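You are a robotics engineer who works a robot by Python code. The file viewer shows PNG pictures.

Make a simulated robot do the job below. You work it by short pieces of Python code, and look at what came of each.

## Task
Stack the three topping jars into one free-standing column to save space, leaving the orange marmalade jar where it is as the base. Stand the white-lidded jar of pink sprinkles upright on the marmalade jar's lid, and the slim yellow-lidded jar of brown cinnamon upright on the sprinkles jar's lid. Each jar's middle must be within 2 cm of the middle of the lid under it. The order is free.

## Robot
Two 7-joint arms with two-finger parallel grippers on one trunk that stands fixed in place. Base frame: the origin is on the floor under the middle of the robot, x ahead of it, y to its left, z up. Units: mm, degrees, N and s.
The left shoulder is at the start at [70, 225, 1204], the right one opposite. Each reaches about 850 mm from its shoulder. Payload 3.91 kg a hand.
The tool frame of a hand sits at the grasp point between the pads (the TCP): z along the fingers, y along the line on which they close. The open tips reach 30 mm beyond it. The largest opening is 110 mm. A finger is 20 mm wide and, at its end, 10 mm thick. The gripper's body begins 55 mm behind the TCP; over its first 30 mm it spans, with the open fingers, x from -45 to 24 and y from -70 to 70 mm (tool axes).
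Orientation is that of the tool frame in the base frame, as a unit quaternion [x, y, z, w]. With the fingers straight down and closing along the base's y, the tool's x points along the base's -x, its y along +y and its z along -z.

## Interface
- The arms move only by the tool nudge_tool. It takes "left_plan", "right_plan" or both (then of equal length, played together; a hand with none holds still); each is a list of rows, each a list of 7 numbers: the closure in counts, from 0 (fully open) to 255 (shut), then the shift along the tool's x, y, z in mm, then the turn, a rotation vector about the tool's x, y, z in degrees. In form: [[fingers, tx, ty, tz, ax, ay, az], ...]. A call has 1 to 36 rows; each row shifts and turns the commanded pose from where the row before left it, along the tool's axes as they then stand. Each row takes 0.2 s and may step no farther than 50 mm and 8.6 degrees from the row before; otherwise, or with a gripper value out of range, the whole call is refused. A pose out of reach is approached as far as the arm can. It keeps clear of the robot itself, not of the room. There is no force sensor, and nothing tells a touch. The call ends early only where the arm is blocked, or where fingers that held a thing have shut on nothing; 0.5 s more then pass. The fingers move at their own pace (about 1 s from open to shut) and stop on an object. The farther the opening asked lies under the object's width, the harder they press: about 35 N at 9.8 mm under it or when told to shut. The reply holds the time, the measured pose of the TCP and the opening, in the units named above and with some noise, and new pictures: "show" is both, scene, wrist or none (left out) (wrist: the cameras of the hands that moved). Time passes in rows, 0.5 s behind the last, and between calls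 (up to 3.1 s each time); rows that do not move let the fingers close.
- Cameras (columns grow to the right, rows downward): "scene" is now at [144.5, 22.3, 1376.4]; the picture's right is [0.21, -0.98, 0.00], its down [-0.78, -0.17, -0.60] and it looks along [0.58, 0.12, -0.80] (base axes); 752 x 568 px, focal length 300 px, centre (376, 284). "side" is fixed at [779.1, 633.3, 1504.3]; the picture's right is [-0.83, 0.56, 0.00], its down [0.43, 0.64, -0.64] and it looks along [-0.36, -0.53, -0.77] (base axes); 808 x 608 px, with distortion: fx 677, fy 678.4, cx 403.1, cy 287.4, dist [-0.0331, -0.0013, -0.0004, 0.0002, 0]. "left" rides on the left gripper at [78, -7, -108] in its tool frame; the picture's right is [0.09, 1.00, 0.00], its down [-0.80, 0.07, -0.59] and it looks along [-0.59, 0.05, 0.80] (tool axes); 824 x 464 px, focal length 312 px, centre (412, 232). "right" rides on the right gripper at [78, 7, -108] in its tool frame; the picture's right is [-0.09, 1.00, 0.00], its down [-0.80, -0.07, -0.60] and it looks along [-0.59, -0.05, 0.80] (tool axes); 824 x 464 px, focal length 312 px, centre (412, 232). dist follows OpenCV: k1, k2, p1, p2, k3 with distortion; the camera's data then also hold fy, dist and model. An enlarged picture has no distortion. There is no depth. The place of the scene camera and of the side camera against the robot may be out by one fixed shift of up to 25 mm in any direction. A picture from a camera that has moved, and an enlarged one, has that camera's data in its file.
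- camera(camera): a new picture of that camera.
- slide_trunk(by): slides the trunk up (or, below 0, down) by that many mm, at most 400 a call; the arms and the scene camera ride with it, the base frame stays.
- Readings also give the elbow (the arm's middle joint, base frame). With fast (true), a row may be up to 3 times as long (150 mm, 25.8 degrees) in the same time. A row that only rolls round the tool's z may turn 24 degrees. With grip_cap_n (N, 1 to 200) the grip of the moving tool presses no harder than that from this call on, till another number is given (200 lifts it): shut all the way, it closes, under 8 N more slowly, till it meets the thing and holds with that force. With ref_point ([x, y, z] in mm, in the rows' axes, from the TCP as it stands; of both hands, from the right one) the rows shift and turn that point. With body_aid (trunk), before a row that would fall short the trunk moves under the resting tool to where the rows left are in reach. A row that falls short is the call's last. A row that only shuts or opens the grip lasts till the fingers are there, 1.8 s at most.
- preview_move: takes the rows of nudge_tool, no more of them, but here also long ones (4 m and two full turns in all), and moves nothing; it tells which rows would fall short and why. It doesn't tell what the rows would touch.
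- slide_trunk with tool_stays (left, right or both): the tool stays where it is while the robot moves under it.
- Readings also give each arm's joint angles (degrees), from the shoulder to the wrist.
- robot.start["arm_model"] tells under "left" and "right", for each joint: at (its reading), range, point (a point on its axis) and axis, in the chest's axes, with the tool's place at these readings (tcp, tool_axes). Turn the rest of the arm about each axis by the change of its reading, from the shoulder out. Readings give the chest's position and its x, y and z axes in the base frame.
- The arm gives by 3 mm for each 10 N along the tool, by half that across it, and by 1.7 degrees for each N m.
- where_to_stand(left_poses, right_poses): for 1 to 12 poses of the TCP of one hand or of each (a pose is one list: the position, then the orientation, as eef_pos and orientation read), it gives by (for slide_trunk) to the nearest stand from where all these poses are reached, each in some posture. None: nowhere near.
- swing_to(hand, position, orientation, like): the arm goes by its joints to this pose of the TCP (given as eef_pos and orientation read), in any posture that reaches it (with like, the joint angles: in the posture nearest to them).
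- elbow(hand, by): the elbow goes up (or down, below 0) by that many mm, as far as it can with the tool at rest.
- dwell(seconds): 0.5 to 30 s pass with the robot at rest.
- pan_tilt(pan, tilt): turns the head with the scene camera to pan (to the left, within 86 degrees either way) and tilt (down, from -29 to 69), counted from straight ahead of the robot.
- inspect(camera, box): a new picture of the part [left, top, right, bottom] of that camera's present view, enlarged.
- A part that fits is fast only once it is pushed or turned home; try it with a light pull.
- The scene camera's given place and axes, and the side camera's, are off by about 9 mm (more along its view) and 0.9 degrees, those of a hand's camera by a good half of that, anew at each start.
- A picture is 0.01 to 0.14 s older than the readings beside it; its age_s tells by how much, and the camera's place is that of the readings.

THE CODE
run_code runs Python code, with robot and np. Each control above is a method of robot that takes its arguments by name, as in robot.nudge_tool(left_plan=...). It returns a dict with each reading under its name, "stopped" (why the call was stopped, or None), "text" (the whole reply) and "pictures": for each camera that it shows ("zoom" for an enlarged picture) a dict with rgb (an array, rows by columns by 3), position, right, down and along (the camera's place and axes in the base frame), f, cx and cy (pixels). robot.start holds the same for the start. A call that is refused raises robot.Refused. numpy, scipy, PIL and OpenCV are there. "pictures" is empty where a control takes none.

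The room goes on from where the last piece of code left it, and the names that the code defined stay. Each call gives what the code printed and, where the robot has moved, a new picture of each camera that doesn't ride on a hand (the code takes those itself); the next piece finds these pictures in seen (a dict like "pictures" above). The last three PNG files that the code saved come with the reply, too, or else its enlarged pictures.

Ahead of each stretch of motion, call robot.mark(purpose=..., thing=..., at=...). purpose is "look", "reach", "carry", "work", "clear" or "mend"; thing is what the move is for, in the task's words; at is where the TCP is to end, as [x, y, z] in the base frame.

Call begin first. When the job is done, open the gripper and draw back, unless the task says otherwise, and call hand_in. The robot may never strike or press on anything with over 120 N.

Request:
begin()

```text
The code runs in /workdir/runs/start0.
time: 0.0
left_eef_pos: [316.6, 376.2, 1068.6]
left_orientation: [0.0, 1.0, -0.001, 0.0]
left_gripper_width: 109.9
left_joint angles: [16.8, 119.0, -3.0, 131.0, -82.1, 30.7, 128.1]
left_elbow: [44.4, 491.7, 1348.9]
right_eef_pos: [509.4, -38.2, 1097.7]
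right_orientation: [0.0, 1.0, 0.0, 0.0]
right_gripper_width: 109.8
right_joint angles: [123.9, 11.5, -109.9, 80.9, -83.6, 34.6, 155.5]
right_elbow: [321.4, -266.1, 1367.3]
trunk travel left (down, up): [-699.0, 241.0]
chest position: [0.8, 1.3, 1203.2]
chest axes: [[1.0, 0.0004, -0.0002], [-0.0004, 1.0, -0.0015], [0.0002, 0.0015, 1.0]]
head pan, tilt: [12.0, 53.3]
at 0 s; pictures: scene, side
```

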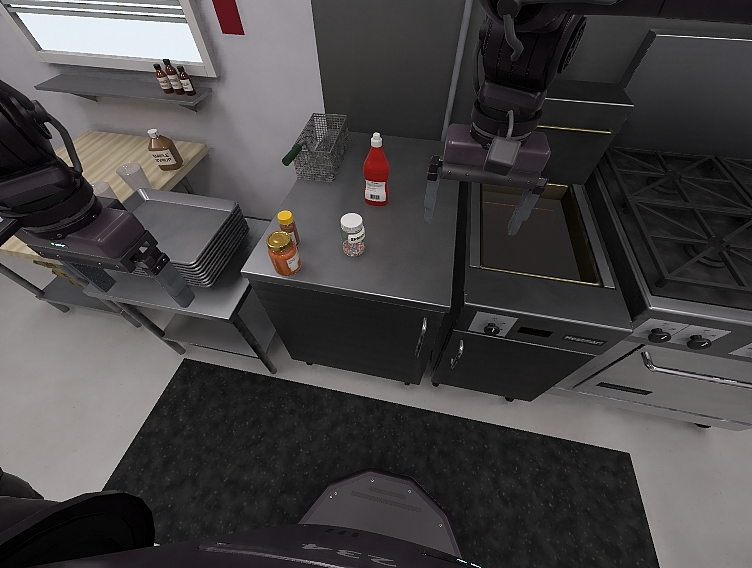

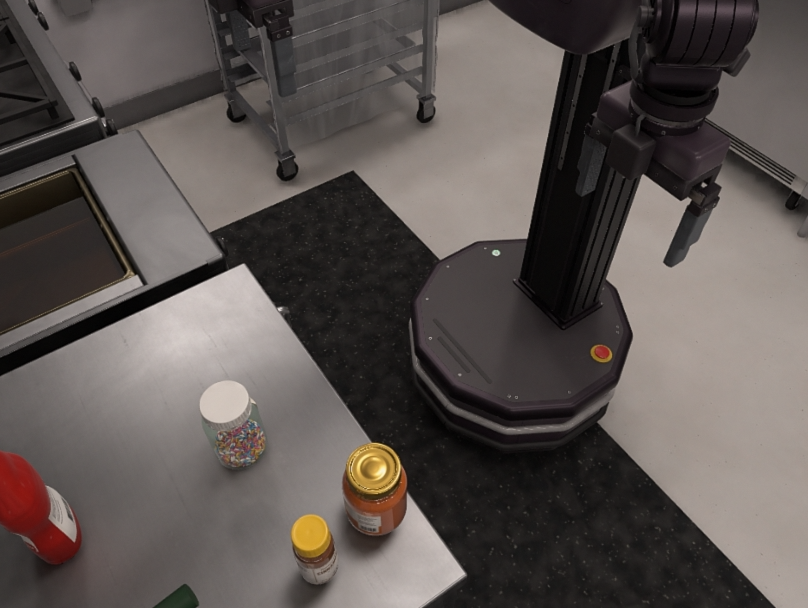

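```python
from PIL import Image
import json
print(robot.start.keys())
print(robot.start['text'])
print(robot.start['arm_model'])
for k,v in robot.start['pictures'].items():
    print(k,{a:b for a,b in v.items() if a!='rgb'})
z1=robot.inspect(camera='scene',box=[250,190,390,295])
z2=robot.inspect(camera='side',box=[170,360,450,600])
l=robot.camera(camera='left')
def save(r,name,key=None):
    p=r['pictures']
    k=key or list(p.keys())[0]
    Image.fromarray(p[k]['rgb']).save(name)
    print(name,p[k]['rgb'].shape,{a:b for a,b in p[k].items() if a!='rgb'})
    return p[k]
Z1=save(z1,'z1.png');Z2=save(z2,'z2.png');L0=save(l,'l0.png')
```

```text
dict_keys(['stopped', 'text', 'time', 'left_eef_pos', 'left_orientation', 'left_gripper_width', 'left_joint angles', 'left_elbow', 'right_eef_pos', 'right_orientation', 'right_gripper_width', 'right_joint angles', 'right_elbow', 'trunk travel left (down, up)', 'chest position', 'chest axes', 'head pan, tilt', 'pictures', 'arm_model'])
time: 0.0
left_eef_pos: [316.6, 376.2, 1068.6]
left_orientation: [0.0, 1.0, -0.001, 0.0]
left_gripper_width: 109.9
left_joint angles: [16.8, 119.0, -3.0, 131.0, -82.1, 30.7, 128.1]
left_elbow: [44.4, 491.7, 1348.9]
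right_eef_pos: [509.4, -38.2, 1097.7]
right_orientation: [0.0, 1.0, 0.0, 0.0]
right_gripper_width: 109.8
right_joint angles: [123.9, 11.5, -109.9, 80.9, -83.6, 34.6, 155.5]
right_elbow: [321.4, -266.1, 1367.3]
trunk travel left (down, up): [-699.0, 241.0]
chest position: [0.8, 1.3, 1203.2]
chest axes: [[1.0, 0.0004, -0.0002], [-0.0004, 1.0, -0.0015], [0.0002, 0.0015, 1.0]]
head pan, tilt: [12.0, 53.3]
{'left': {'at': [16.84, 119.01, -2.99, 130.99, -82.06, 30.74, 128.06], 'range': [[-66.0, 170.0], [-23.0, 147.0], [-147.0, 147.0], [2.0, 144.0], [-84.0, 84.0], [-115.0, 115.0], [-172.0, 172.0]], 'point': [[69.8, 153.2, 0.0], [69.8, 223.2, 0.1], [57.1, 301.8, 42.0], [47.0, 485.9, 144.6], [292.3, 341.4, 120.8], [315.9, 371.7, 56.4], [315.9, 371.8, 1.4]], 'axis': [[0.0, -1.0, -0.0015], [0.9571, -0.0004, 0.2899], [0.1406, -0.8739, -0.4654], [0.2032, 0.4855, -0.8503], [-0.5295, -0.676, -0.5125], [-0.7876, 0.6161, 0.0011], [-0.0002, -0.0019, 1.0]], 'slides': [False, False, False, False, False, False, False], 'tcp': [316.0, 372.1, -133.6], 'tool_axes': [[-1.0, -0.0004, -0.0002], [-0.0004, 1.0, 0.0019], [0.0002, 0.0019, -1.0]]}, 'right': {'at': [123.92, 11.5, -109.92, 80.9, -83.63, 34.6, 155.48], 'range': [[-66.0, 170.0], [-23.0, 147.0], [-147.0, 147.0], [2.0, 144.0], [-84.0, 84.0], [-115.0, 115.0], [-172.0, 172.0]], 'point': [[69.8, -156.8, -0.5], [69.8, -226.8, -0.6], [143.0, -244.8, 48.6], [320.6, -268.4, 159.9], [469.5, -25.0, 146.2], [508.3, -42.5, 84.4], [508.4, -42.3, 29.4]], 'axis': [[0.0, -1.0, -0.0015], [0.5581, 0.0012, -0.8297], [0.8131, -0.2002, 0.5466], [-0.4684, 0.3326, 0.8185], [0.7481, -0.3435, 0.5677], [0.4151, 0.9097, 0.0033], [0.0012, 0.0031, -1.0]], 'slides': [False, False, False, False, False, False, False], 'tcp': [508.6, -41.9, -105.6], 'tool_axes': [[-1.0, 0.0002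, -0.0012], [0.0002, 1.0, 0.0031], [0.0012, 0.0031, -1.0]]}}
scene {'position': array([ 144.5,   22.3, 1376.4]), 'right': array([ 0.2091, -0.9779,  0.0014]), 'down': array([-0.7844, -0.1686, -0.5969]), 'along': array([ 0.5839,  0.1237, -0.8023]), 'f': 299.9, 'cx': 376.0, 'cy': 284.0, 'age_s': 0.029}
right {'position': array([ 433.3,  -31.3, 1206.6]), 'right': array([8.780e-02, 9.961e-01, 8.000e-04]), 'down': array([ 0.8004, -0.071 ,  0.5953]), 'along': array([ 0.593 , -0.0517, -0.8035]), 'f': 311.5, 'cx': 412.0, 'cy': 232.0, 'age_s': 0.028}
left {'position': array([ 238.3,  367.1, 1178.5]), 'right': array([-8.87e-02,  9.96e-01, -6.00e-04]), 'down': array([0.8015, 0.0717, 0.5936]), 'along': array([ 0.5914,  0.0521, -0.8047]), 'f': 311.5, 'cx': 412.0, 'cy': 232.0, 'age_s': 0.049}
side {'position': array([ 779.1,  633.3, 1504.3]), 'right': array([-0.8278,  0.561 ,  0.    ]), 'down': array([ 0.4315,  0.6368, -0.639 ]), 'along': array([-0.3584, -0.529 , -0.7692]), 'f': 677.0, 'cx': 403.1, 'cy': 287.4, 'fy': 678.4, 'dist': array([-0.0331, -0.0013, -0.0004,  0.0002,  0.    ]), 'model': 'radial', 'age_s': 0.065}
z1.png (568, 752, 3) {'position': array([ 144.5,   22.3, 1376.4]), 'right': array([ 0.2091, -0.9779,  0.0014]), 'down': array([-0.7844, -0.1686, -0.5969]), 'along': array([ 0.5839,  0.1237, -0.8023]), 'f': 1610.6, 'cx': 676.8, 'cy': 506.9, 'age_s': 0.029}
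z2.png (609, 808, 3) {'position': array([ 779.1,  633.3, 1504.3]), 'right': array([-0.8278,  0.561 ,  0.    ]), 'down': array([ 0.4315,  0.6368, -0.639 ]), 'along': array([-0.3584, -0.529 , -0.7692]), 'f': 1695.5, 'cx': 640.2, 'cy': -181.7, 'age_s': 0.065}
l0.png (464, 824, 3) {'position': array([ 238.3,  367.1, 1178.5]), 'right': array([-8.87e-02,  9.96e-01, -6.00e-04]), 'down': array([0.8015, 0.0717, 0.5936]), 'along': array([ 0.5914,  0.0521, -0.8047]), 'f': 311.5, 'cx': 412.0, 'cy': 232.0, 'age_s': 0.049}
at 0 s; pictures: z1.png, z2.png, l0.png
```

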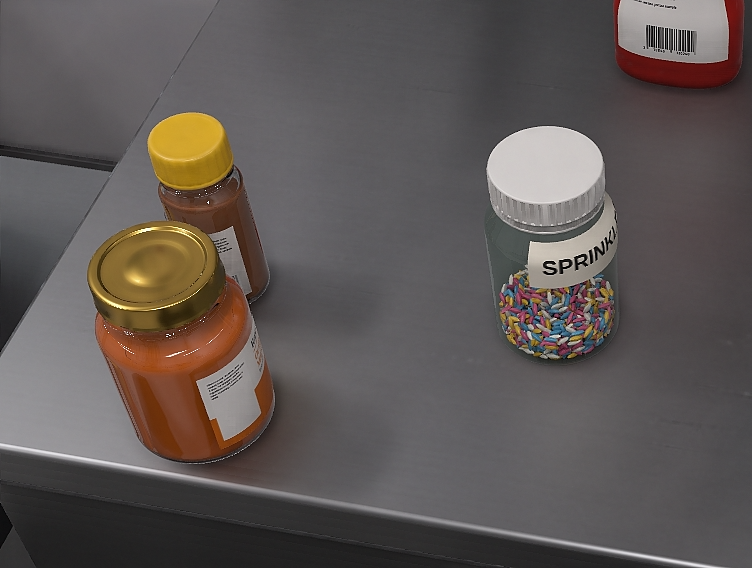

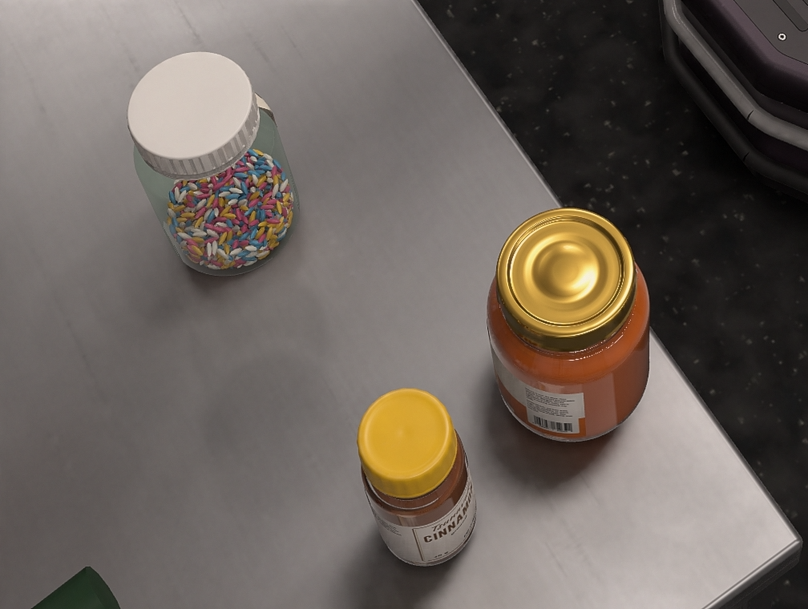

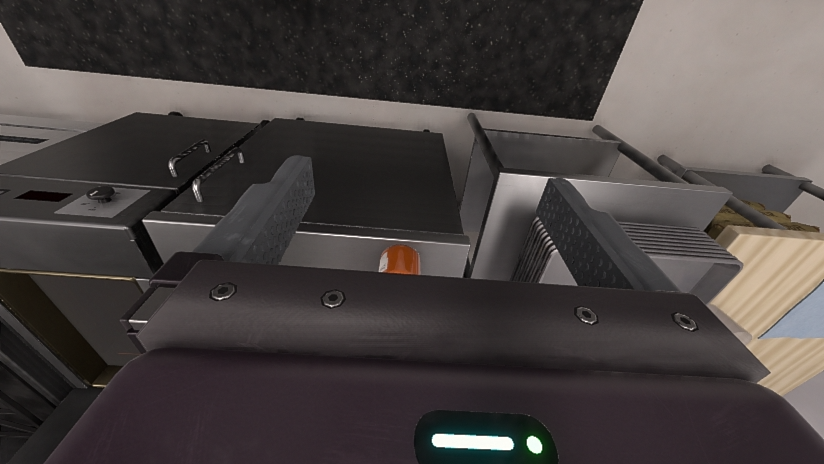

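```python
import cv2
from scipy.spatial.transform import Rotation as Rot
from scipy.optimize import least_squares
def ray(p,u,v):
    if 'dist' in p and p['dist'] is not None:
        K=np.array([[p['f'],0,p['cx']],[0,p.get('fy',p['f']),p['cy']],[0,0,1]])
        x,y=cv2.undistortPoints(np.array([[[u,v]]],float),K,np.array(p['dist']))[0,0]
    else:
        x=(u-p['cx'])/p['f'];y=(v-p['cy'])/p['f']
    d=p['along']+x*p['right']+y*p['down']
    return np.array(p['position']),d/np.linalg.norm(d)
def proj(p,X):
    X=np.atleast_2d(X)-p['position']
    x=X@p['right']/(X@p['along']);y=X@p['down']/(X@p['along'])
    if 'dist' in p and p['dist'] is not None:
        k1,k2,p1,p2,k3=p['dist'];r2=x*x+y*y
        s=1+k1*r2+k2*r2*r2+k3*r2**3
        x,y=x*s+2*p1*x*y+p2*(r2+2*x*x),y*s+p1*(r2+2*y*y)+2*p2*x*y
    return np.c_[p['cx']+p['f']*x,p['cy']+p.get('fy',p['f'])*y]
def tri(rays):
    A=np.zeros((3,3));b=np.zeros(3)
    for o,d in rays:
        M=np.eye(3)-np.outer(d,d);A+=M;b+=M@o
    X=np.linalg.solve(A,b)
    return X,[np.linalg.norm(np.cross(X-o,d)) for o,d in rays]
def atz(p,u,v,z):
    o,d=ray(p,u,v);return o+d*(z-o[2])/d[2]
for n,a,b in [('marm',(154,265),(566,272)),('spr',(546,165),(190,105)),('cin',(188,139),(406,436))]:
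    print(n,tri([ray(Z1,*a),ray(Z2,*b)]))
print('corner',tri([ray(robot.start['pictures']['scene'],241.5,271),ray(robot.start['pictures']['side'],466,575)]))
print('corner2',tri([ray(robot.start['pictures']['scene'],449.5,307),ray(robot.start['pictures']['side'],244,264)]))
A=save(robot.inspect(camera='side',box=[550,90,770,280]),'a.png')
B=save(robot.inspect(camera='scene',box=[405,130,565,250]),'b.png')
R0=save(robot.camera(camera='right'),'r0.png')
```

```text
marm (array([627.87357096, 368.49508919, 839.69643819]), [np.float64(7.814264120671922), np.float64(7.8142641206720125)])
spr (array([727.16974473, 208.17163059, 843.8274317 ]), [np.float64(4.430094255225634), np.float64(4.430094255225715)])
cin (array([716.7132789 , 389.59728924, 837.32122893]), [np.float64(7.039138261701882), np.float64(7.03913826170174)])
corner (array([585.7923372 , 488.02608321, 731.73200051]), [np.float64(9.381161135830931), np.float64(9.381161135830826)])
corner2 (array([591.02829778, -79.28533162, 721.60907419]), [np.float64(2.712374242216447), np.float64(2.712374242216611)])
a.png (609, 808, 3) {'position': array([ 779.1,  633.3, 1504.3]), 'right': array([-0.8278,  0.561 ,  0.    ]), 'down': array([ 0.4315,  0.6368, -0.639 ]), 'along': array([-0.3584, -0.529 , -0.7692]), 'f': 2148.6, 'cx': -419.0, 'cy': 632.6, 'age_s': 0.065}
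b.png (568, 752, 3) {'position': array([ 144.5,   22.3, 1376.4]), 'right': array([ 0.2091, -0.9779,  0.0014]), 'down': array([-0.7844, -0.1686, -0.5969]), 'along': array([ 0.5839,  0.1237, -0.8023]), 'f': 1409.3, 'cx': -136.3, 'cy': 725.8, 'age_s': 0.029}
r0.png (464, 824, 3) {'position': array([ 433.3,  -31.3, 1206.6]), 'right': array([8.780e-02, 9.961e-01, 8.000e-04]), 'down': array([ 0.8004, -0.071 ,  0.5953]), 'along': array([ 0.593 , -0.0517, -0.8035]), 'f': 311.5, 'cx': 412.0, 'cy': 232.0, 'age_s': 0.028}
at 0 s; pictures: a.png, b.png, r0.png
```

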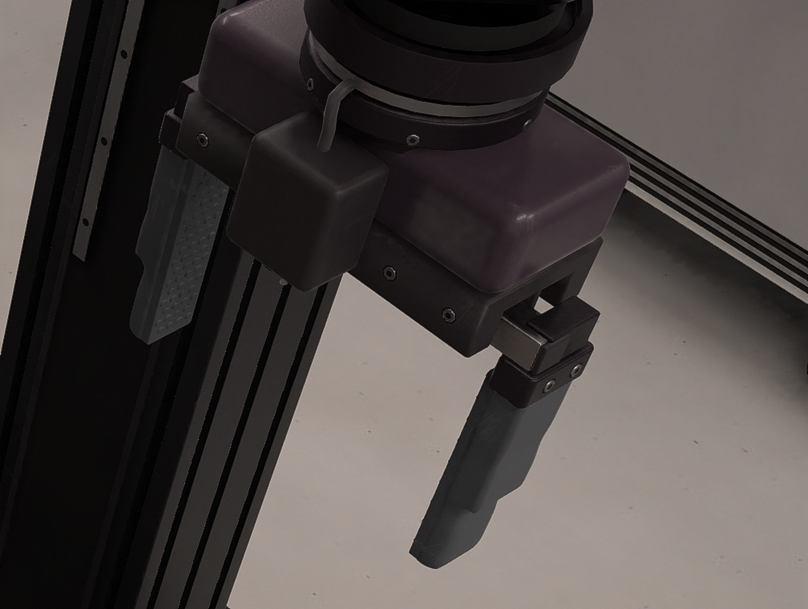

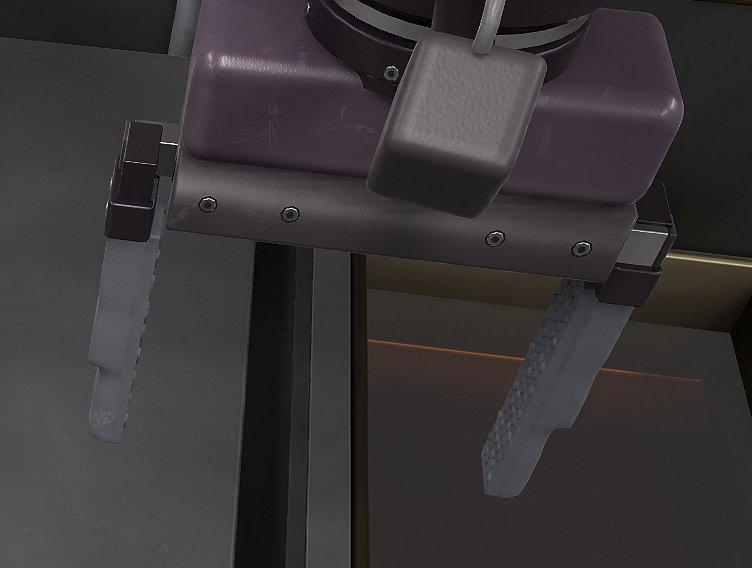

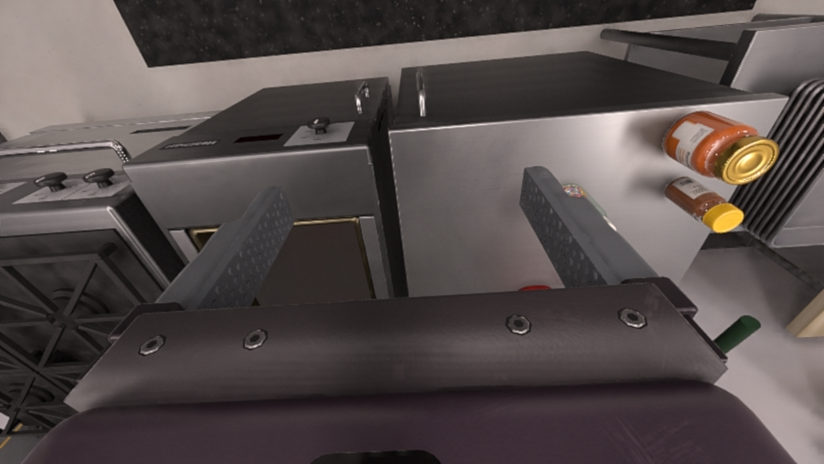

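```python
C=save(robot.inspect(camera='scene',box=[0,170,210,330]),'c.png')
D=save(robot.inspect(camera='side',box=[180,0,340,120]),'d.png')
E=save(robot.inspect(camera='right',box=[520,80,824,250]),'e.png')
```

```text
c.png (568, 752, 3) {'position': array([ 144.5,   22.3, 1376.4]), 'right': array([ 0.2091, -0.9779,  0.0014]), 'down': array([-0.7844, -0.1686, -0.5969]), 'along': array([ 0.5839,  0.1237, -0.8023]), 'f': 1064.5, 'cx': 1334.8, 'cy': 404.7, 'age_s': 0.029}
d.png (609, 808, 3) {'position': array([ 779.1,  633.3, 1504.3]), 'right': array([-0.8278,  0.561 ,  0.    ]), 'down': array([ 0.4315,  0.6368, -0.639 ]), 'along': array([-0.3584, -0.529 , -0.7692]), 'f': 3373.9, 'cx': 1122.8, 'cy': 1442.8, 'age_s': 0.065}
e.png (464, 824, 3) {'position': array([ 433.3,  -31.3, 1206.6]), 'right': array([8.780e-02, 9.961e-01, 8.000e-04]), 'down': array([ 0.8004, -0.071 ,  0.5953]), 'along': array([ 0.593 , -0.0517, -0.8035]), 'f': 844.4, 'cx': -292.7, 'cy': 413.6, 'age_s': 0.028}
at 0 s; pictures: c.png, d.png, e.png
```

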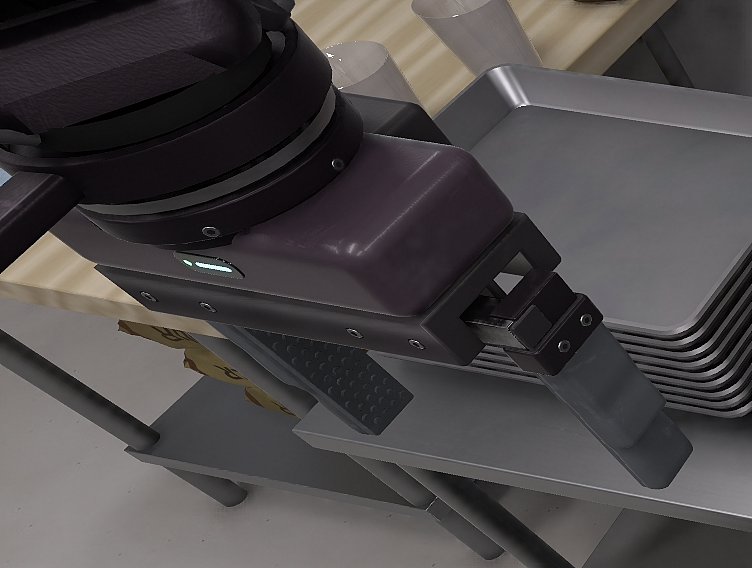

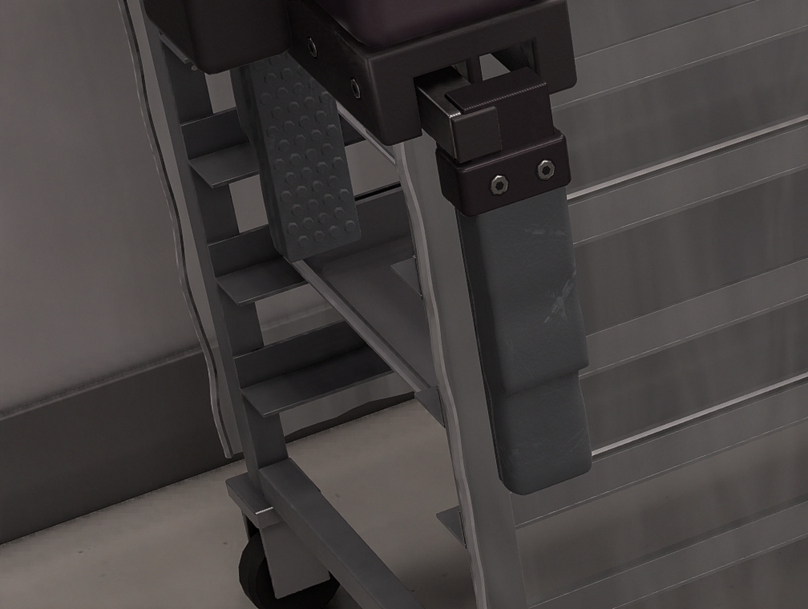

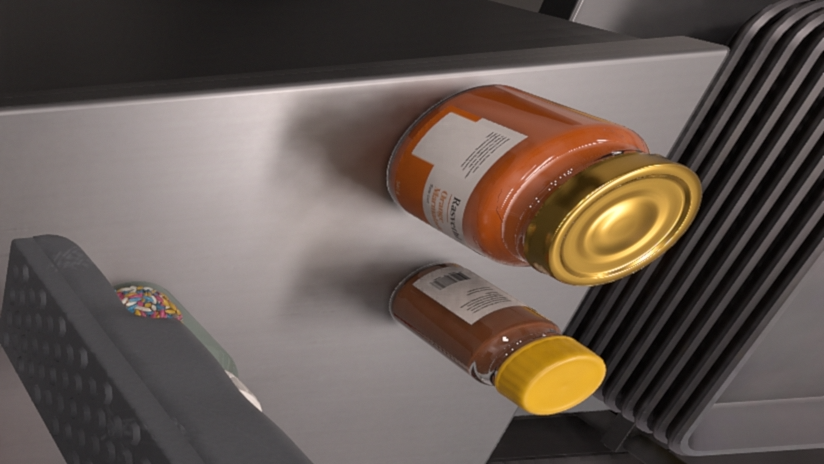

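```python
from PIL import ImageDraw
S0=robot.start['pictures']
SZ={'scene':(752,568),'side':(808,608),'left':(824,464),'right':(824,464)}
def zoom(cam,u,v,k=6):
    W,H=SZ[cam];w=W/k;h=H/k
    l=int(np.clip(u-w/2,0,W-w));t=int(np.clip(v-h/2,0,H-h))
    return robot.inspect(camera=cam,box=[l,t,int(l+w),int(t+h)])['pictures']['zoom']
def patch(cam,base,u,v,half=60,sc=2):
    z=zoom(cam,u,v)
    o,d=ray(base,u,v);c=proj(z,o+d*500)[0]
    im=Image.fromarray(z['rgb']);x0=int(round(c[0]))-half;y0=int(round(c[1]))-half
    im=im.crop((x0,y0,x0+2*half,y0+2*half)).resize((2*half*sc,2*half*sc),Image.BICUBIC)
    a=(np.array(im)/255.)**0.7*255
    return z,(x0,y0,sc),Image.fromarray(a.astype(np.uint8))
items=[('cL','scene',241.5,271),('cL','side',466,575),('cL','left',469,243),('cL','right',788,97),
('cR','scene',449.5,307),('cR','side',244,264),('cR','left',143,219),('cR','right',389,130),
('fry','scene',465,303),('fry','side',224,257),('fry','left',128,228),('fry','right',368,146),
('matR','scene',628,452),('matR','left',25,66),('matR','right',148,67),('matL','scene',185,358),('matL','left',591,119),
('well','scene',470,266),('well','side',137,274),('well','right',358,218)]
PT=[]
for part in range(2):
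    sheet=Image.new('RGB',(960,720))
    for i,(n,c,u,v) in enumerate(items[part*12:part*12+12]):
        z,off,im=patch(c,S0[c],u,v)
        dr=ImageDraw.Draw(im);dr.text((3,3),f'{part*12+i} {n} {c}',fill=(255,255,0))
        dr.ellipse((118,118,122,122),outline=(255,0,0))
        sheet.paste(im,((i%4)*240,(i//4)*240));PT.append((n,c,z,off))
    sheet.save(f'sheet{part}.png')
```

```text
at 0 s; pictures: sheet0.png, sheet1.png
```

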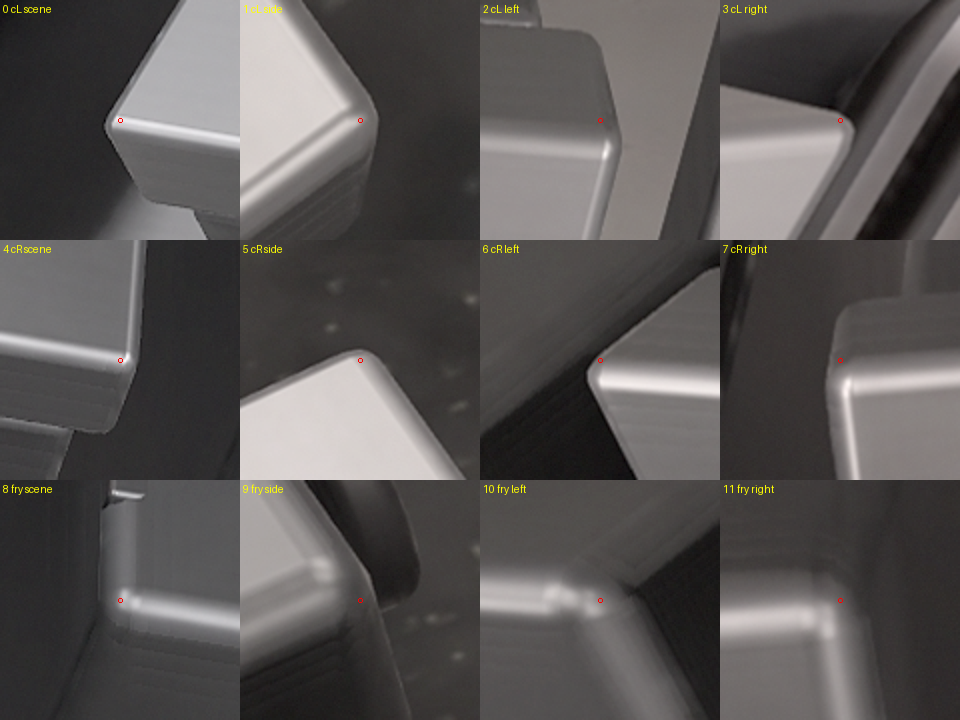

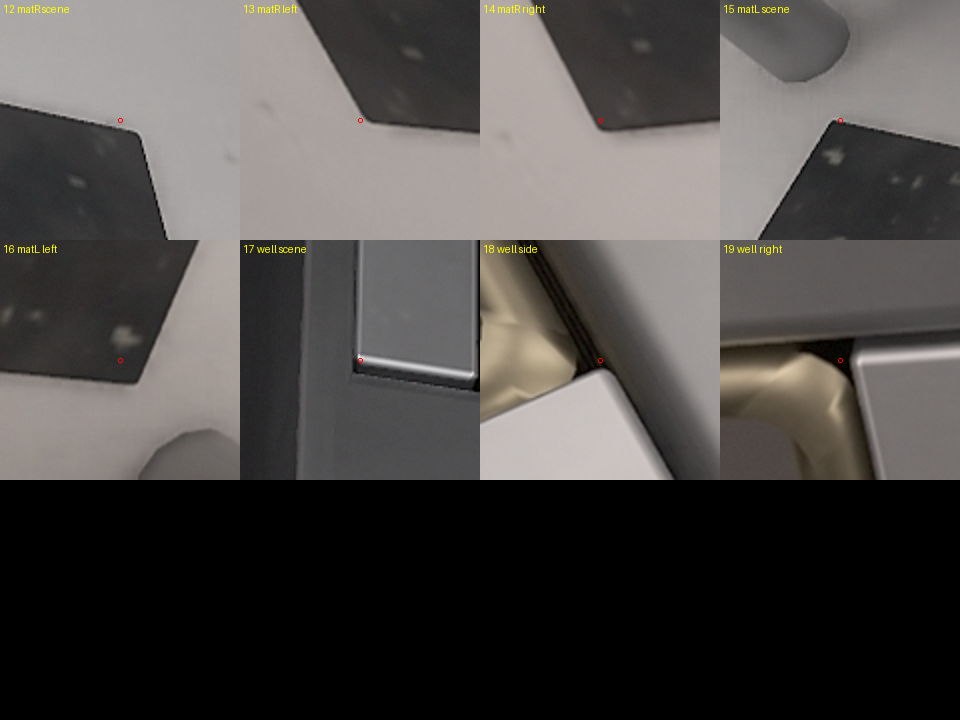

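```python
items2=[('f','left',306,158),('f','left',555,179),('f','right',278,188),('f','right',531,168),
('s0','left',222,291),('s1','left',332,298),('s2','left',586,315),('s3','left',685,321),
('s0','right',151,345),('s1','right',255,339),('s2','right',518,324),('s3','right',632,318)]
PT2=[]
sheet=Image.new('RGB',(1200,900))
for i,(n,c,u,v) in enumerate(items2):
    z,off,im=patch(c,S0[c],u,v,half=150,sc=1)
    dr=ImageDraw.Draw(im);dr.text((3,3),f'{i} {n} {c}',fill=(255,255,0))
    dr.ellipse((148,148,152,152),outline=(255,0,0))
    sheet.paste(im,((i%4)*300,(i//4)*300));PT2.append((n,c,z,off))
sheet.save('sheet2.png')
```

```text
at 0 s; pictures: sheet2.png
```

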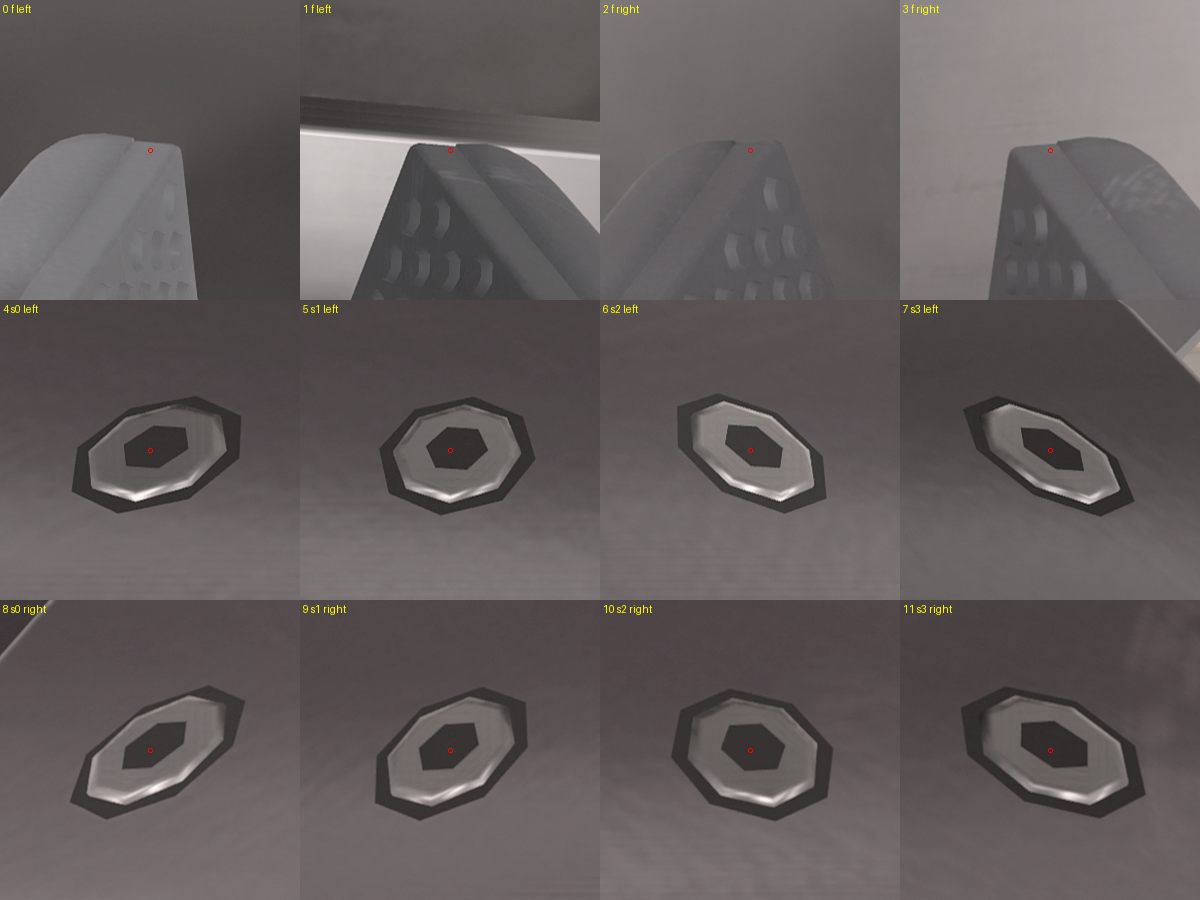

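```python
st=robot.start
POSE0={h:(np.array(st[h+'_eef_pos']),Rot.from_quat(st[h+'_orientation'])) for h in('left','right')}
obs=[] # name, cam, pic, u, v, sigma(deg)
def addp(T,i,name,x,y,s=0.1):
    n,c,z,(x0,y0,sc)=T[i];obs.append((name,c,z,x0+x/sc,y0+y/sc,s))
for i,(x,y) in {0:(113,123),1:(362-240,117),2:(609-480,143),3:(843-720,131),4:(126,362-240),5:(360-240,360-240),6:(599-480,377-240),7:(845-720,381-240)}.items(): addp(PT,i,PT[i][0],x,y,0.12)
for i,(x,y) in {12:(139,133),13:(368-240,123),14:(599-480,131),15:(833-720,120),16:(137,384-240)}.items(): addp(PT,i,PT[i][0],x,y,0.1)
for i,(x,y) in {17:(473-240,376-240),18:(603-480,373-240),19:(858-720,355-240)}.items(): addp(PT,i,PT[i][0],x,y,0.1)
G=lambda h,k,sx,sy:('G',h,k,sx,sy)
addp(PT2,0,G('left','t',1,-1),179,146,.2);addp(PT2,1,G('left','t',1,1),112,145,.2)
addp(PT2,2,G('right','t',1,-1),179,140,.2);addp(PT2,3,G('right','t',1,1),112,149,.2)
for i,h,k,sy,x,y in [(4,'left','o',-1,156,147),(5,'left','i',-1,156,149),(6,'left','i',1,154,147),(7,'left','o',1,152,149),(8,'right','o',-1,154,145),(9,'right','i',-1,149,147),(10,'right','i',1,153,147),(11,'right','o',1,154,144)]:
    addp(PT2,i,G(h,k,1,sy),x,y,.1)
for c,p,L in [('scene',B,[(G('right','o',1,1),208,205),(G('right','i',1,1),290,214),(G('right','i',1,-1),495,239),(G('right','o',1,-1),581,249),(G('right','t',1,1),121,443),(G('right','t',1,-1),485,493)]),
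 ('scene',C,[(G('left','o',1,1),149,297),(G('left','i',1,1),207,307),(G('left','i',1,-1),355,333),(G('left','o',1,-1),416,344),(G('left','t',1,1),378,435),(G('left','t',-1,1),413,396)]),
 ('side',A,[(G('left','o',-1,-1),203,140),(G('left','i',-1,1),390,273),(G('left','o',-1,1),449,315),(G('left','t',-1,-1),149,345),(G('left','t',1,-1),191,321),(G('left','t',-1,1),410,553)]),
 ('side',D,[(G('right','i',-1,1),312,47),(G('right','o',-1,1),356,89),(G('right','t',-1,-1),290,262),(G('right','t',1,-1),360,238)]),
 ('scene',Z1,[('marm',154,265),('spr',546,165),('cin',188,139)]),('side',Z2,[('marm',566,272),('spr',190,105),('cin',406,436)]),('right',E,[('marm',628,224),('cin',565,385)])]:
    for n,u,v in L: obs.append((n,c,p,u,v,.12))
names=sorted({o[0] for o in obs if isinstance(o[0],str)})
cams=['scene','side','left','right']
def corr(p,c6):
    M=np.c_[p['right'],p['down'],p['along']]
    M2=M@Rot.from_rotvec(np.radians(c6[3:])).as_matrix()
    q=dict(p);q['position']=p['position']+M@c6[:3];q['right'],q['down'],q['along']=M2.T
    return q
X0=[tri([ray(o[2],o[3],o[4]) for o in obs if o[0]==n])[0] for n in names]
x0=np.r_[np.zeros(24),[10,30,20,25,45,-62],np.ravel(X0)]
def res(x,verbose=False):
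    cc=dict(zip(cams,x[:24].reshape(4,6)));g=x[24:30];P=dict(zip(names,x[30:].reshape(-1,3)))
    r=[]
    for n,c,p,u,v,s in obs:
        if isinstance(n,str):X=P[n]
        else:
            _,h,k,sx,sy=n
            t=[sx*g[0],sy*54.95,g[1]] if k=='t' else [sx*g[2],sy*(g[3] if k=='i' else g[4]),g[5]]
            X=POSE0[h][0]+POSE0[h][1].apply(t)
        o,d=ray(corr(p,cc[c]),u,v);e=(X-o)/np.linalg.norm(X-o)-d
        r+=list(np.degrees(e)/s)
        if verbose:print(n,c,round(np.degrees(np.linalg.norm(e)),2))
    for c in cams:
        r+=list(cc[c][:3]/(15 if c in('scene','side') else 4))+list(cc[c][3:]/(0.8 if c in('scene','side') else .45))
    r+=[(g[0]-10)/1,(g[1]-30)/1]
    return np.array(r)
sol=least_squares(res,x0);res(sol.x,True)
np.set_printoptions(precision=2,suppress=True)
CC=dict(zip(cams,sol.x[:24].reshape(4,6)));print(CC,sol.x[24:30]);P=dict(zip(names,sol.x[30:].reshape(-1,3)));print(P)
sd=np.sqrt(np.diag(np.linalg.inv(sol.jac.T@sol.jac)));print(dict(zip(names,sd[30:].reshape(-1,3))))
```

```text
cL scene 0.03
cL side 0.02
cL left 0.02
cL right 0.03
cR scene 0.04
cR side 0.03
cR left 0.02
cR right 0.03
matR scene 0.02
matR left 0.0
matR right 0.02
matL scene 0.01
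matL left 0.01
well scene 0.02
well side 0.0
well right 0.01
('G', 'left', 't', 1, -1) left 0.15
('G', 'left', 't', 1, 1) left 0.11
('G', 'right', 't', 1, -1) right 0.12
('G', 'right', 't', 1, 1) right 0.18
('G', 'left', 'o', 1, -1) left 0.03
('G', 'left', 'i', 1, -1) left 0.01
('G', 'left', 'i', 1, 1) left 0.02
('G', 'left', 'o', 1, 1) left 0.01
('G', 'right', 'o', 1, -1) right 0.03
('G', 'right', 'i', 1, -1) right 0.02
('G', 'right', 'i', 1, 1) right 0.0
('G', 'right', 'o', 1, 1) right 0.01
('G', 'right', 'o', 1, 1) scene 0.02
('G', 'right', 'i', 1, 1) scene 0.04
('G', 'right', 'i', 1, -1) scene 0.02
('G', 'right', 'o', 1, -1) scene 0.02
('G', 'right', 't', 1, 1) scene 0.09
('G', 'right', 't', 1, -1) scene 0.07
('G', 'left', 'o', 1, 1) scene 0.01
('G', 'left', 'i', 1, 1) scene 0.02
('G', 'left', 'i', 1, -1) scene 0.04
('G', 'left', 'o', 1, -1) scene 0.02
('G', 'left', 't', 1, 1) scene 0.02
('G', 'left', 't', -1, 1) scene 0.06
('G', 'left', 'o', -1, -1) side 0.03
('G', 'left', 'i', -1, 1) side 0.03
('G', 'left', 'o', -1, 1) side 0.03
('G', 'left', 't', -1, -1) side 0.05
('G', 'left', 't', 1, -1) side 0.07
('G', 'left', 't', -1, 1) side 0.11
('G', 'right', 'i', -1, 1) side 0.04
('G', 'right', 'o', -1, 1) side 0.04
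('G', 'right', 't', -1, -1) side 0.02
('G', 'right', 't', 1, -1) side 0.02
marm scene 0.06
spr scene 0.01
cin scene 0.05
marm side 0.04
spr side 0.01
cin side 0.05
marm right 0.07
cin right 0.04
{'scene': array([-4.86, -2.51, 10.52,  0.31,  0.24,  0.28]), 'side': array([ 11.83,   0.97, -19.23,   0.33,   0.06,   0.19]), 'left': array([-5.27,  3.  ,  9.03,  0.12, -0.32, -0.3 ]), 'right': array([ 2.52, -2.37,  8.82,  0.48,  0.45, -0.08])} [  9.77  29.16  23.2   25.17  45.85 -63.7 ]
{'cL': array([585.27, 493.09, 736.28]), 'cR': array([585.49, -71.86, 736.48]), 'cin': array([715.9 , 392.91, 840.69]), 'marm': array([625.19, 371.92, 844.34]), 'matL': array([ 534.29, 1041.85,    7.79]), 'matR': array([ 535.82, -933.59,    2.89]), 'spr': array([723.6 , 210.53, 849.32]), 'well': array([ 731.56, -143.34,  737.88])}
{'cL': array([1.82, 1.41, 2.58]), 'cR': array([1.75, 1.32, 2.84]), 'cin': array([1.74, 1.43, 2.28]), 'marm': array([1.53, 1.37, 2.09]), 'matL': array([10.26, 24.04, 37.43]), 'matR': array([ 5.09, 13.75, 16.  ]), 'spr': array([1.96, 1.58, 2.67]), 'well': array([2.48, 1.75, 3.36])}
at 0 s; pictures: none, as the robot has not moved
```

```python
def circ(c,r,z,n=72):
    t=np.linspace(0,2*np.pi,n);return np.c_[c[0]+r*np.cos(t),c[1]+r*np.sin(t),np.full(n,z)]
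def overlay(p,cam,circs,name):
    q=corr(p,CC[cam]);im=Image.fromarray(p['rgb']);dr=ImageDraw.Draw(im)
    for c,r,z in circs:
        for u,v in proj(q,circ(c,r,z)): dr.ellipse((u-.7,v-.7,u+.7,v+.7),fill=(0,255,0))
    im.save(name)
q1=corr(Z1,CC['scene']);q2=corr(Z2,CC['side'])
for n,pts in [('marm',[(497,272),(636,272)]),('spr',[(128,112),(253,100)]),('cin',[(358,440),(455,432)])]:
    print(n,[np.linalg.norm(atz(q2,u,v,P[n][2]-1.5)[:2]-P[n][:2]) for u,v in pts])
def axdist(q,u,v,c):
    o,d=ray(q,u,v);n=np.array([-d[1],d[0]]);n/=np.linalg.norm(n);t=(c[:2]-o[:2])@d[:2]/(d[:2]@d[:2]);return (c[:2]-o[:2])@n,o[2]+t*d[2]
for n,pts in [('marm',[(487,320),(650,320)]),('spr',[(136,170),(291,175)]),('cin',[(369,515),(474,490)])]:
    print(n,[axdist(q2,u,v,P[n]) for u,v in pts])
for n,pts in [('marm',[(115,390),(267,370)]),('spr',[(490,270),(619,280)]),('cin',[(162,205),(260,245)])]:
    print(n,[axdist(q1,u,v,P[n]) for u,v in pts])
cs=[(P['marm'],30,843),(P['marm'],30,829),(P['marm'],35,739),(P['spr'],28,848),(P['spr'],28,831),(P['spr'],30,739),(P['cin'],19.5,839),(P['cin'],19.5,819),(P['cin'],21,739)]
overlay(Z1,'scene',cs,'o1.png');overlay(Z2,'side',cs,'o2.png')
```

```text
marm [np.float64(29.752638013430936), np.float64(29.32674623045811)]
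spr [np.float64(27.887308072837893), np.float64(27.96852248545562)]
cin [np.float64(18.740135442673523), np.float64(19.99249949550095)]
marm [(np.float64(-36.50675539517007), np.float64(812.6563577116427)), (np.float64(35.41919587615412), np.float64(795.4381722486105))]
spr [(np.float64(-32.52308029343202), np.float64(820.3725362947431)), (np.float64(32.3824863090745), np.float64(759.7925395465835))]
cin [(np.float64(-23.49441098648982), np.float64(776.7254393073512)), (np.float64(21.958584985031536), np.float64(758.3438259692876))]
marm [(np.float64(-36.33854552755125), np.float64(777.1880922050235)), (np.float64(35.82824313924446), np.float64(758.7547259352402))]
spr [(np.float64(-32.823585783131115), np.float64(784.1829281015159)), (np.float64(33.05460990515363), np.float64(770.377329465178))]
cin [(np.float64(-21.547321665781997), np.float64(804.1521761310113)), (np.float64(20.32457406006206), np.float64(761.7371522986078))]
at 0 s; pictures: o1.png, o2.png
```

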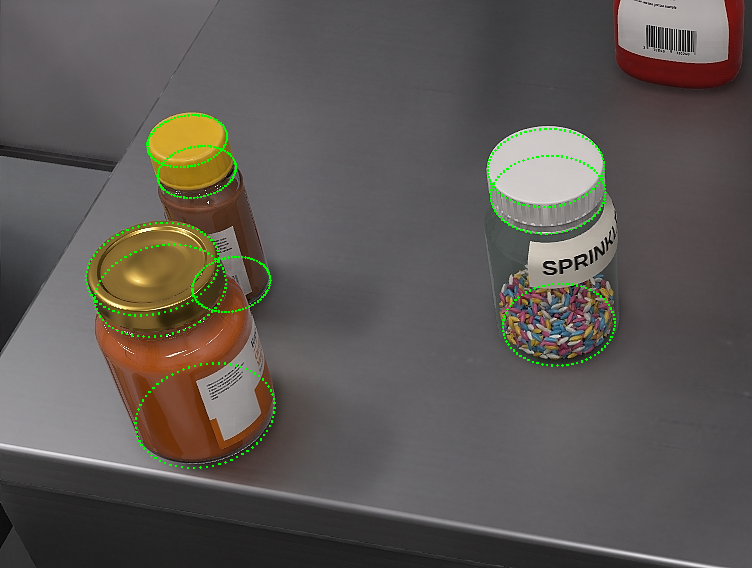

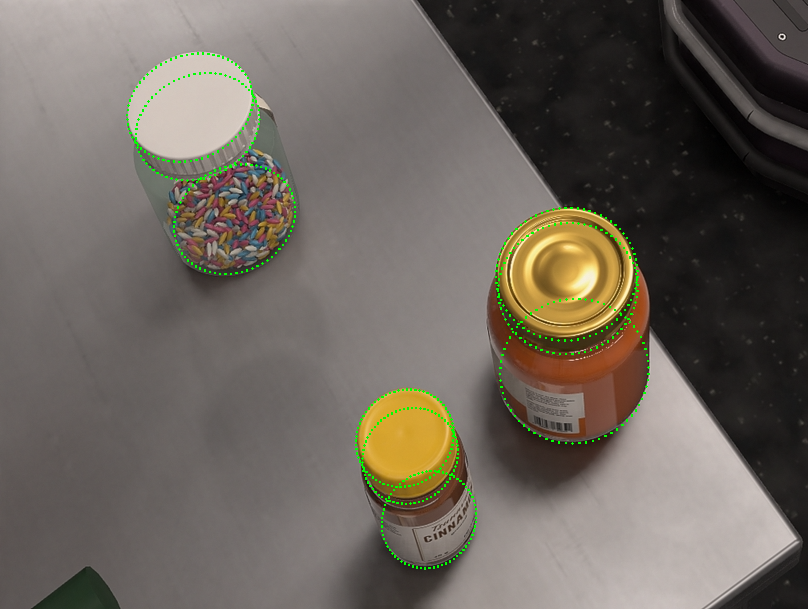

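```python
AM=st['arm_model']
def fk(h,q,chestz):
    m=AM[h];R=np.eye(3);t=np.zeros(3);pts=[]
    for i in range(7):
        a=np.array(m['axis'][i]);a=a/np.linalg.norm(a);p=np.array(m['point'][i])
        pts.append(R@p+t)
        Ri=Rot.from_rotvec(a*np.radians(q[i]-m['at'][i])).as_matrix()
        t=R@(p-Ri@p)+t;R=R@Ri
    c=np.array([0.8,4,chestz])
    return R@np.array(m['tcp'])+t+c,R@np.array(m['tool_axes']).T,np.array(pts)+c
def ik(h,pos,R,chestz,q0=None,w=0.02):
    m=AM[h];q0=np.array(m['at'] if q0 is None else q0);lo,hi=np.array(m['range']).T
    def f(q):
        p,Rq,_=fk(h,q,chestz)
        return np.r_[p-pos,3*np.degrees(Rot.from_matrix(Rq@R.as_matrix().T).as_rotvec()),w*(q-q0)]
    s=least_squares(f,np.clip(q0,lo+.1,hi-.1),bounds=(lo,hi));return s.x,np.linalg.norm(s.fun[:6])
def ori(yaw,tilt,flip=False):
    R=Rot.from_euler('z',yaw,degrees=True)*Rot.from_euler('y',-tilt,degrees=True)*Rot.from_quat([0,1,0,0])
    return R*Rot.from_euler('z',180,degrees=True) if flip else R
def boxpts(x,y,z,s=6):
    g=[np.linspace(a,b,max(2,int(abs(b-a)/s)+1)) for a,b in(x,y,z)]
    return np.array(np.meshgrid(*g)).reshape(3,-1).T
def handpts(w,cy=-7):
    L=[boxpts((-24,24),(-58,58),(-75,-55)),boxpts((-32,32),(-62,62),(-112,-75)),boxpts((-55,-24),(-20,20),(-110,-65)),boxpts((55,100),(cy-25,cy+22),(-140,-88))]
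    for s in(1,-1):
        L+=[boxpts((-10,10),(s*w/2,s*(w/2+10)),(5,30)),boxpts((-12,12),(s*w/2,s*(w/2+15)),(-70,5))]
    c=boxpts((-45,45),(-45,45),(-230,-112),9);L.append(c[np.hypot(c[:,0],c[:,1])<46])
    return np.vstack(L)
def cyl_d(X,c,r,z0,z1):
    a=np.hypot(X[:,0]-c[0],X[:,1]-c[1])-r;b=np.maximum(z0-X[:,2],X[:,2]-z1)
    return (np.hypot(np.maximum(a,0),np.maximum(b,0))+np.minimum(np.maximum(a,b),0)).min()
marmC=[(P['marm'],36,737,825),(P['marm'],30,825,844)]
stackC=marmC+[(P['marm'],33,844,957)]
def clear(pos,R,w,cyls):
    X=pos+R.apply(handpts(w));return min([cyl_d(X,*c) for c in cyls]+[X[X[:,0]>575,2].min()-737])
for h in AM:
    q=np.array(AM[h]['at']);o=[]
    for e in(2,10,20,30,40,60):
        q[3]=e;_,_,pp=fk(h,q,1203);o.append(np.linalg.norm(pp[5]-pp[1]))
    print(h,np.array(o))
sh=np.array([70.6,227])
print('cinnamon: yaw tilt -> wrist reach, clear w/ marmalade only, w/ stack')
for yaw in(-30,-15,0,15,30,45,60,75,90):
    s=f'{yaw:4d} '
    for tilt in(30,40,50,60,75):
        pos=np.r_[P['cin'][:2],812];R=ori(yaw,tilt);wp=pos+R.apply([0,0,-190])
        s+=f'| t{tilt} {np.linalg.norm(wp[:2]-sh):.0f} {clear(pos,R,70,marmC):4.0f} {clear(pos,R,70,stackC):4.0f} '
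    print(s)
pose=lambda p,R:[*map(float,p),*map(float,R.as_quat())]
for tilt in(70,80,90):
    print(robot.where_to_stand(right_poses=[pose([*P['spr'][:2],800],ori(35,tilt,True)),pose([*P['marm'][:2],907],ori(47,tilt,True))])['text'])
```

```text
left [600.57 601.18 597.88 590.1  577.91 540.7 ]
right [598.51 599.12 595.86 588.12 575.99 538.95]
cinnamon: yaw tilt -> wrist reach, clear w/ marmalade only, w/ stack
 -30 | t30 602    4  -31 | t40 585   -5  -31 | t50 571   -9  -31 | t60 561   -9  -31 | t75 550  -23  -23 
 -15 | t30 585    5  -31 | t40 563   -4  -32 | t50 544   -8  -32 | t60 529  -11  -33 | t75 514  -24  -25 
   0 | t30 575    1  -30 | t40 549   -8  -30 | t50 527  -11  -30 | t60 509  -20  -31 | t75 491  -27  -31 
  15 | t30 571    1  -30 | t40 544   -8  -30 | t50 521  -13  -30 | t60 502  -22  -30 | t75 483  -30  -30 
  30 | t30 575    3  -32 | t40 550   -7  -33 | t50 528   -8  -33 | t60 510  -17  -32 | t75 492  -24  -26 
  45 | t30 587    4  -32 | t40 565   -5  -32 | t50 546   -8  -32 | t60 531   -9  -33 | t75 517  -24  -24 
  60 | t30 604    4  -27 | t40 587   -5  -27 | t50 574   -9  -27 | t60 564   -9  -27 | t75 554  -22  -22 
  75 | t30 625    4  -13 | t40 616   -4  -13 | t50 608   -5  -13 | t60 603   -6  -12 | t75 598   -9   -9 
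  90 | t30 649    5   -4 | t40 647    5   -4 | t50 646    5   -0 | t60 645    5    3 | t75 646    1    1 
by: None
by: None
by: None
at 0 s; pictures: scene, side
```

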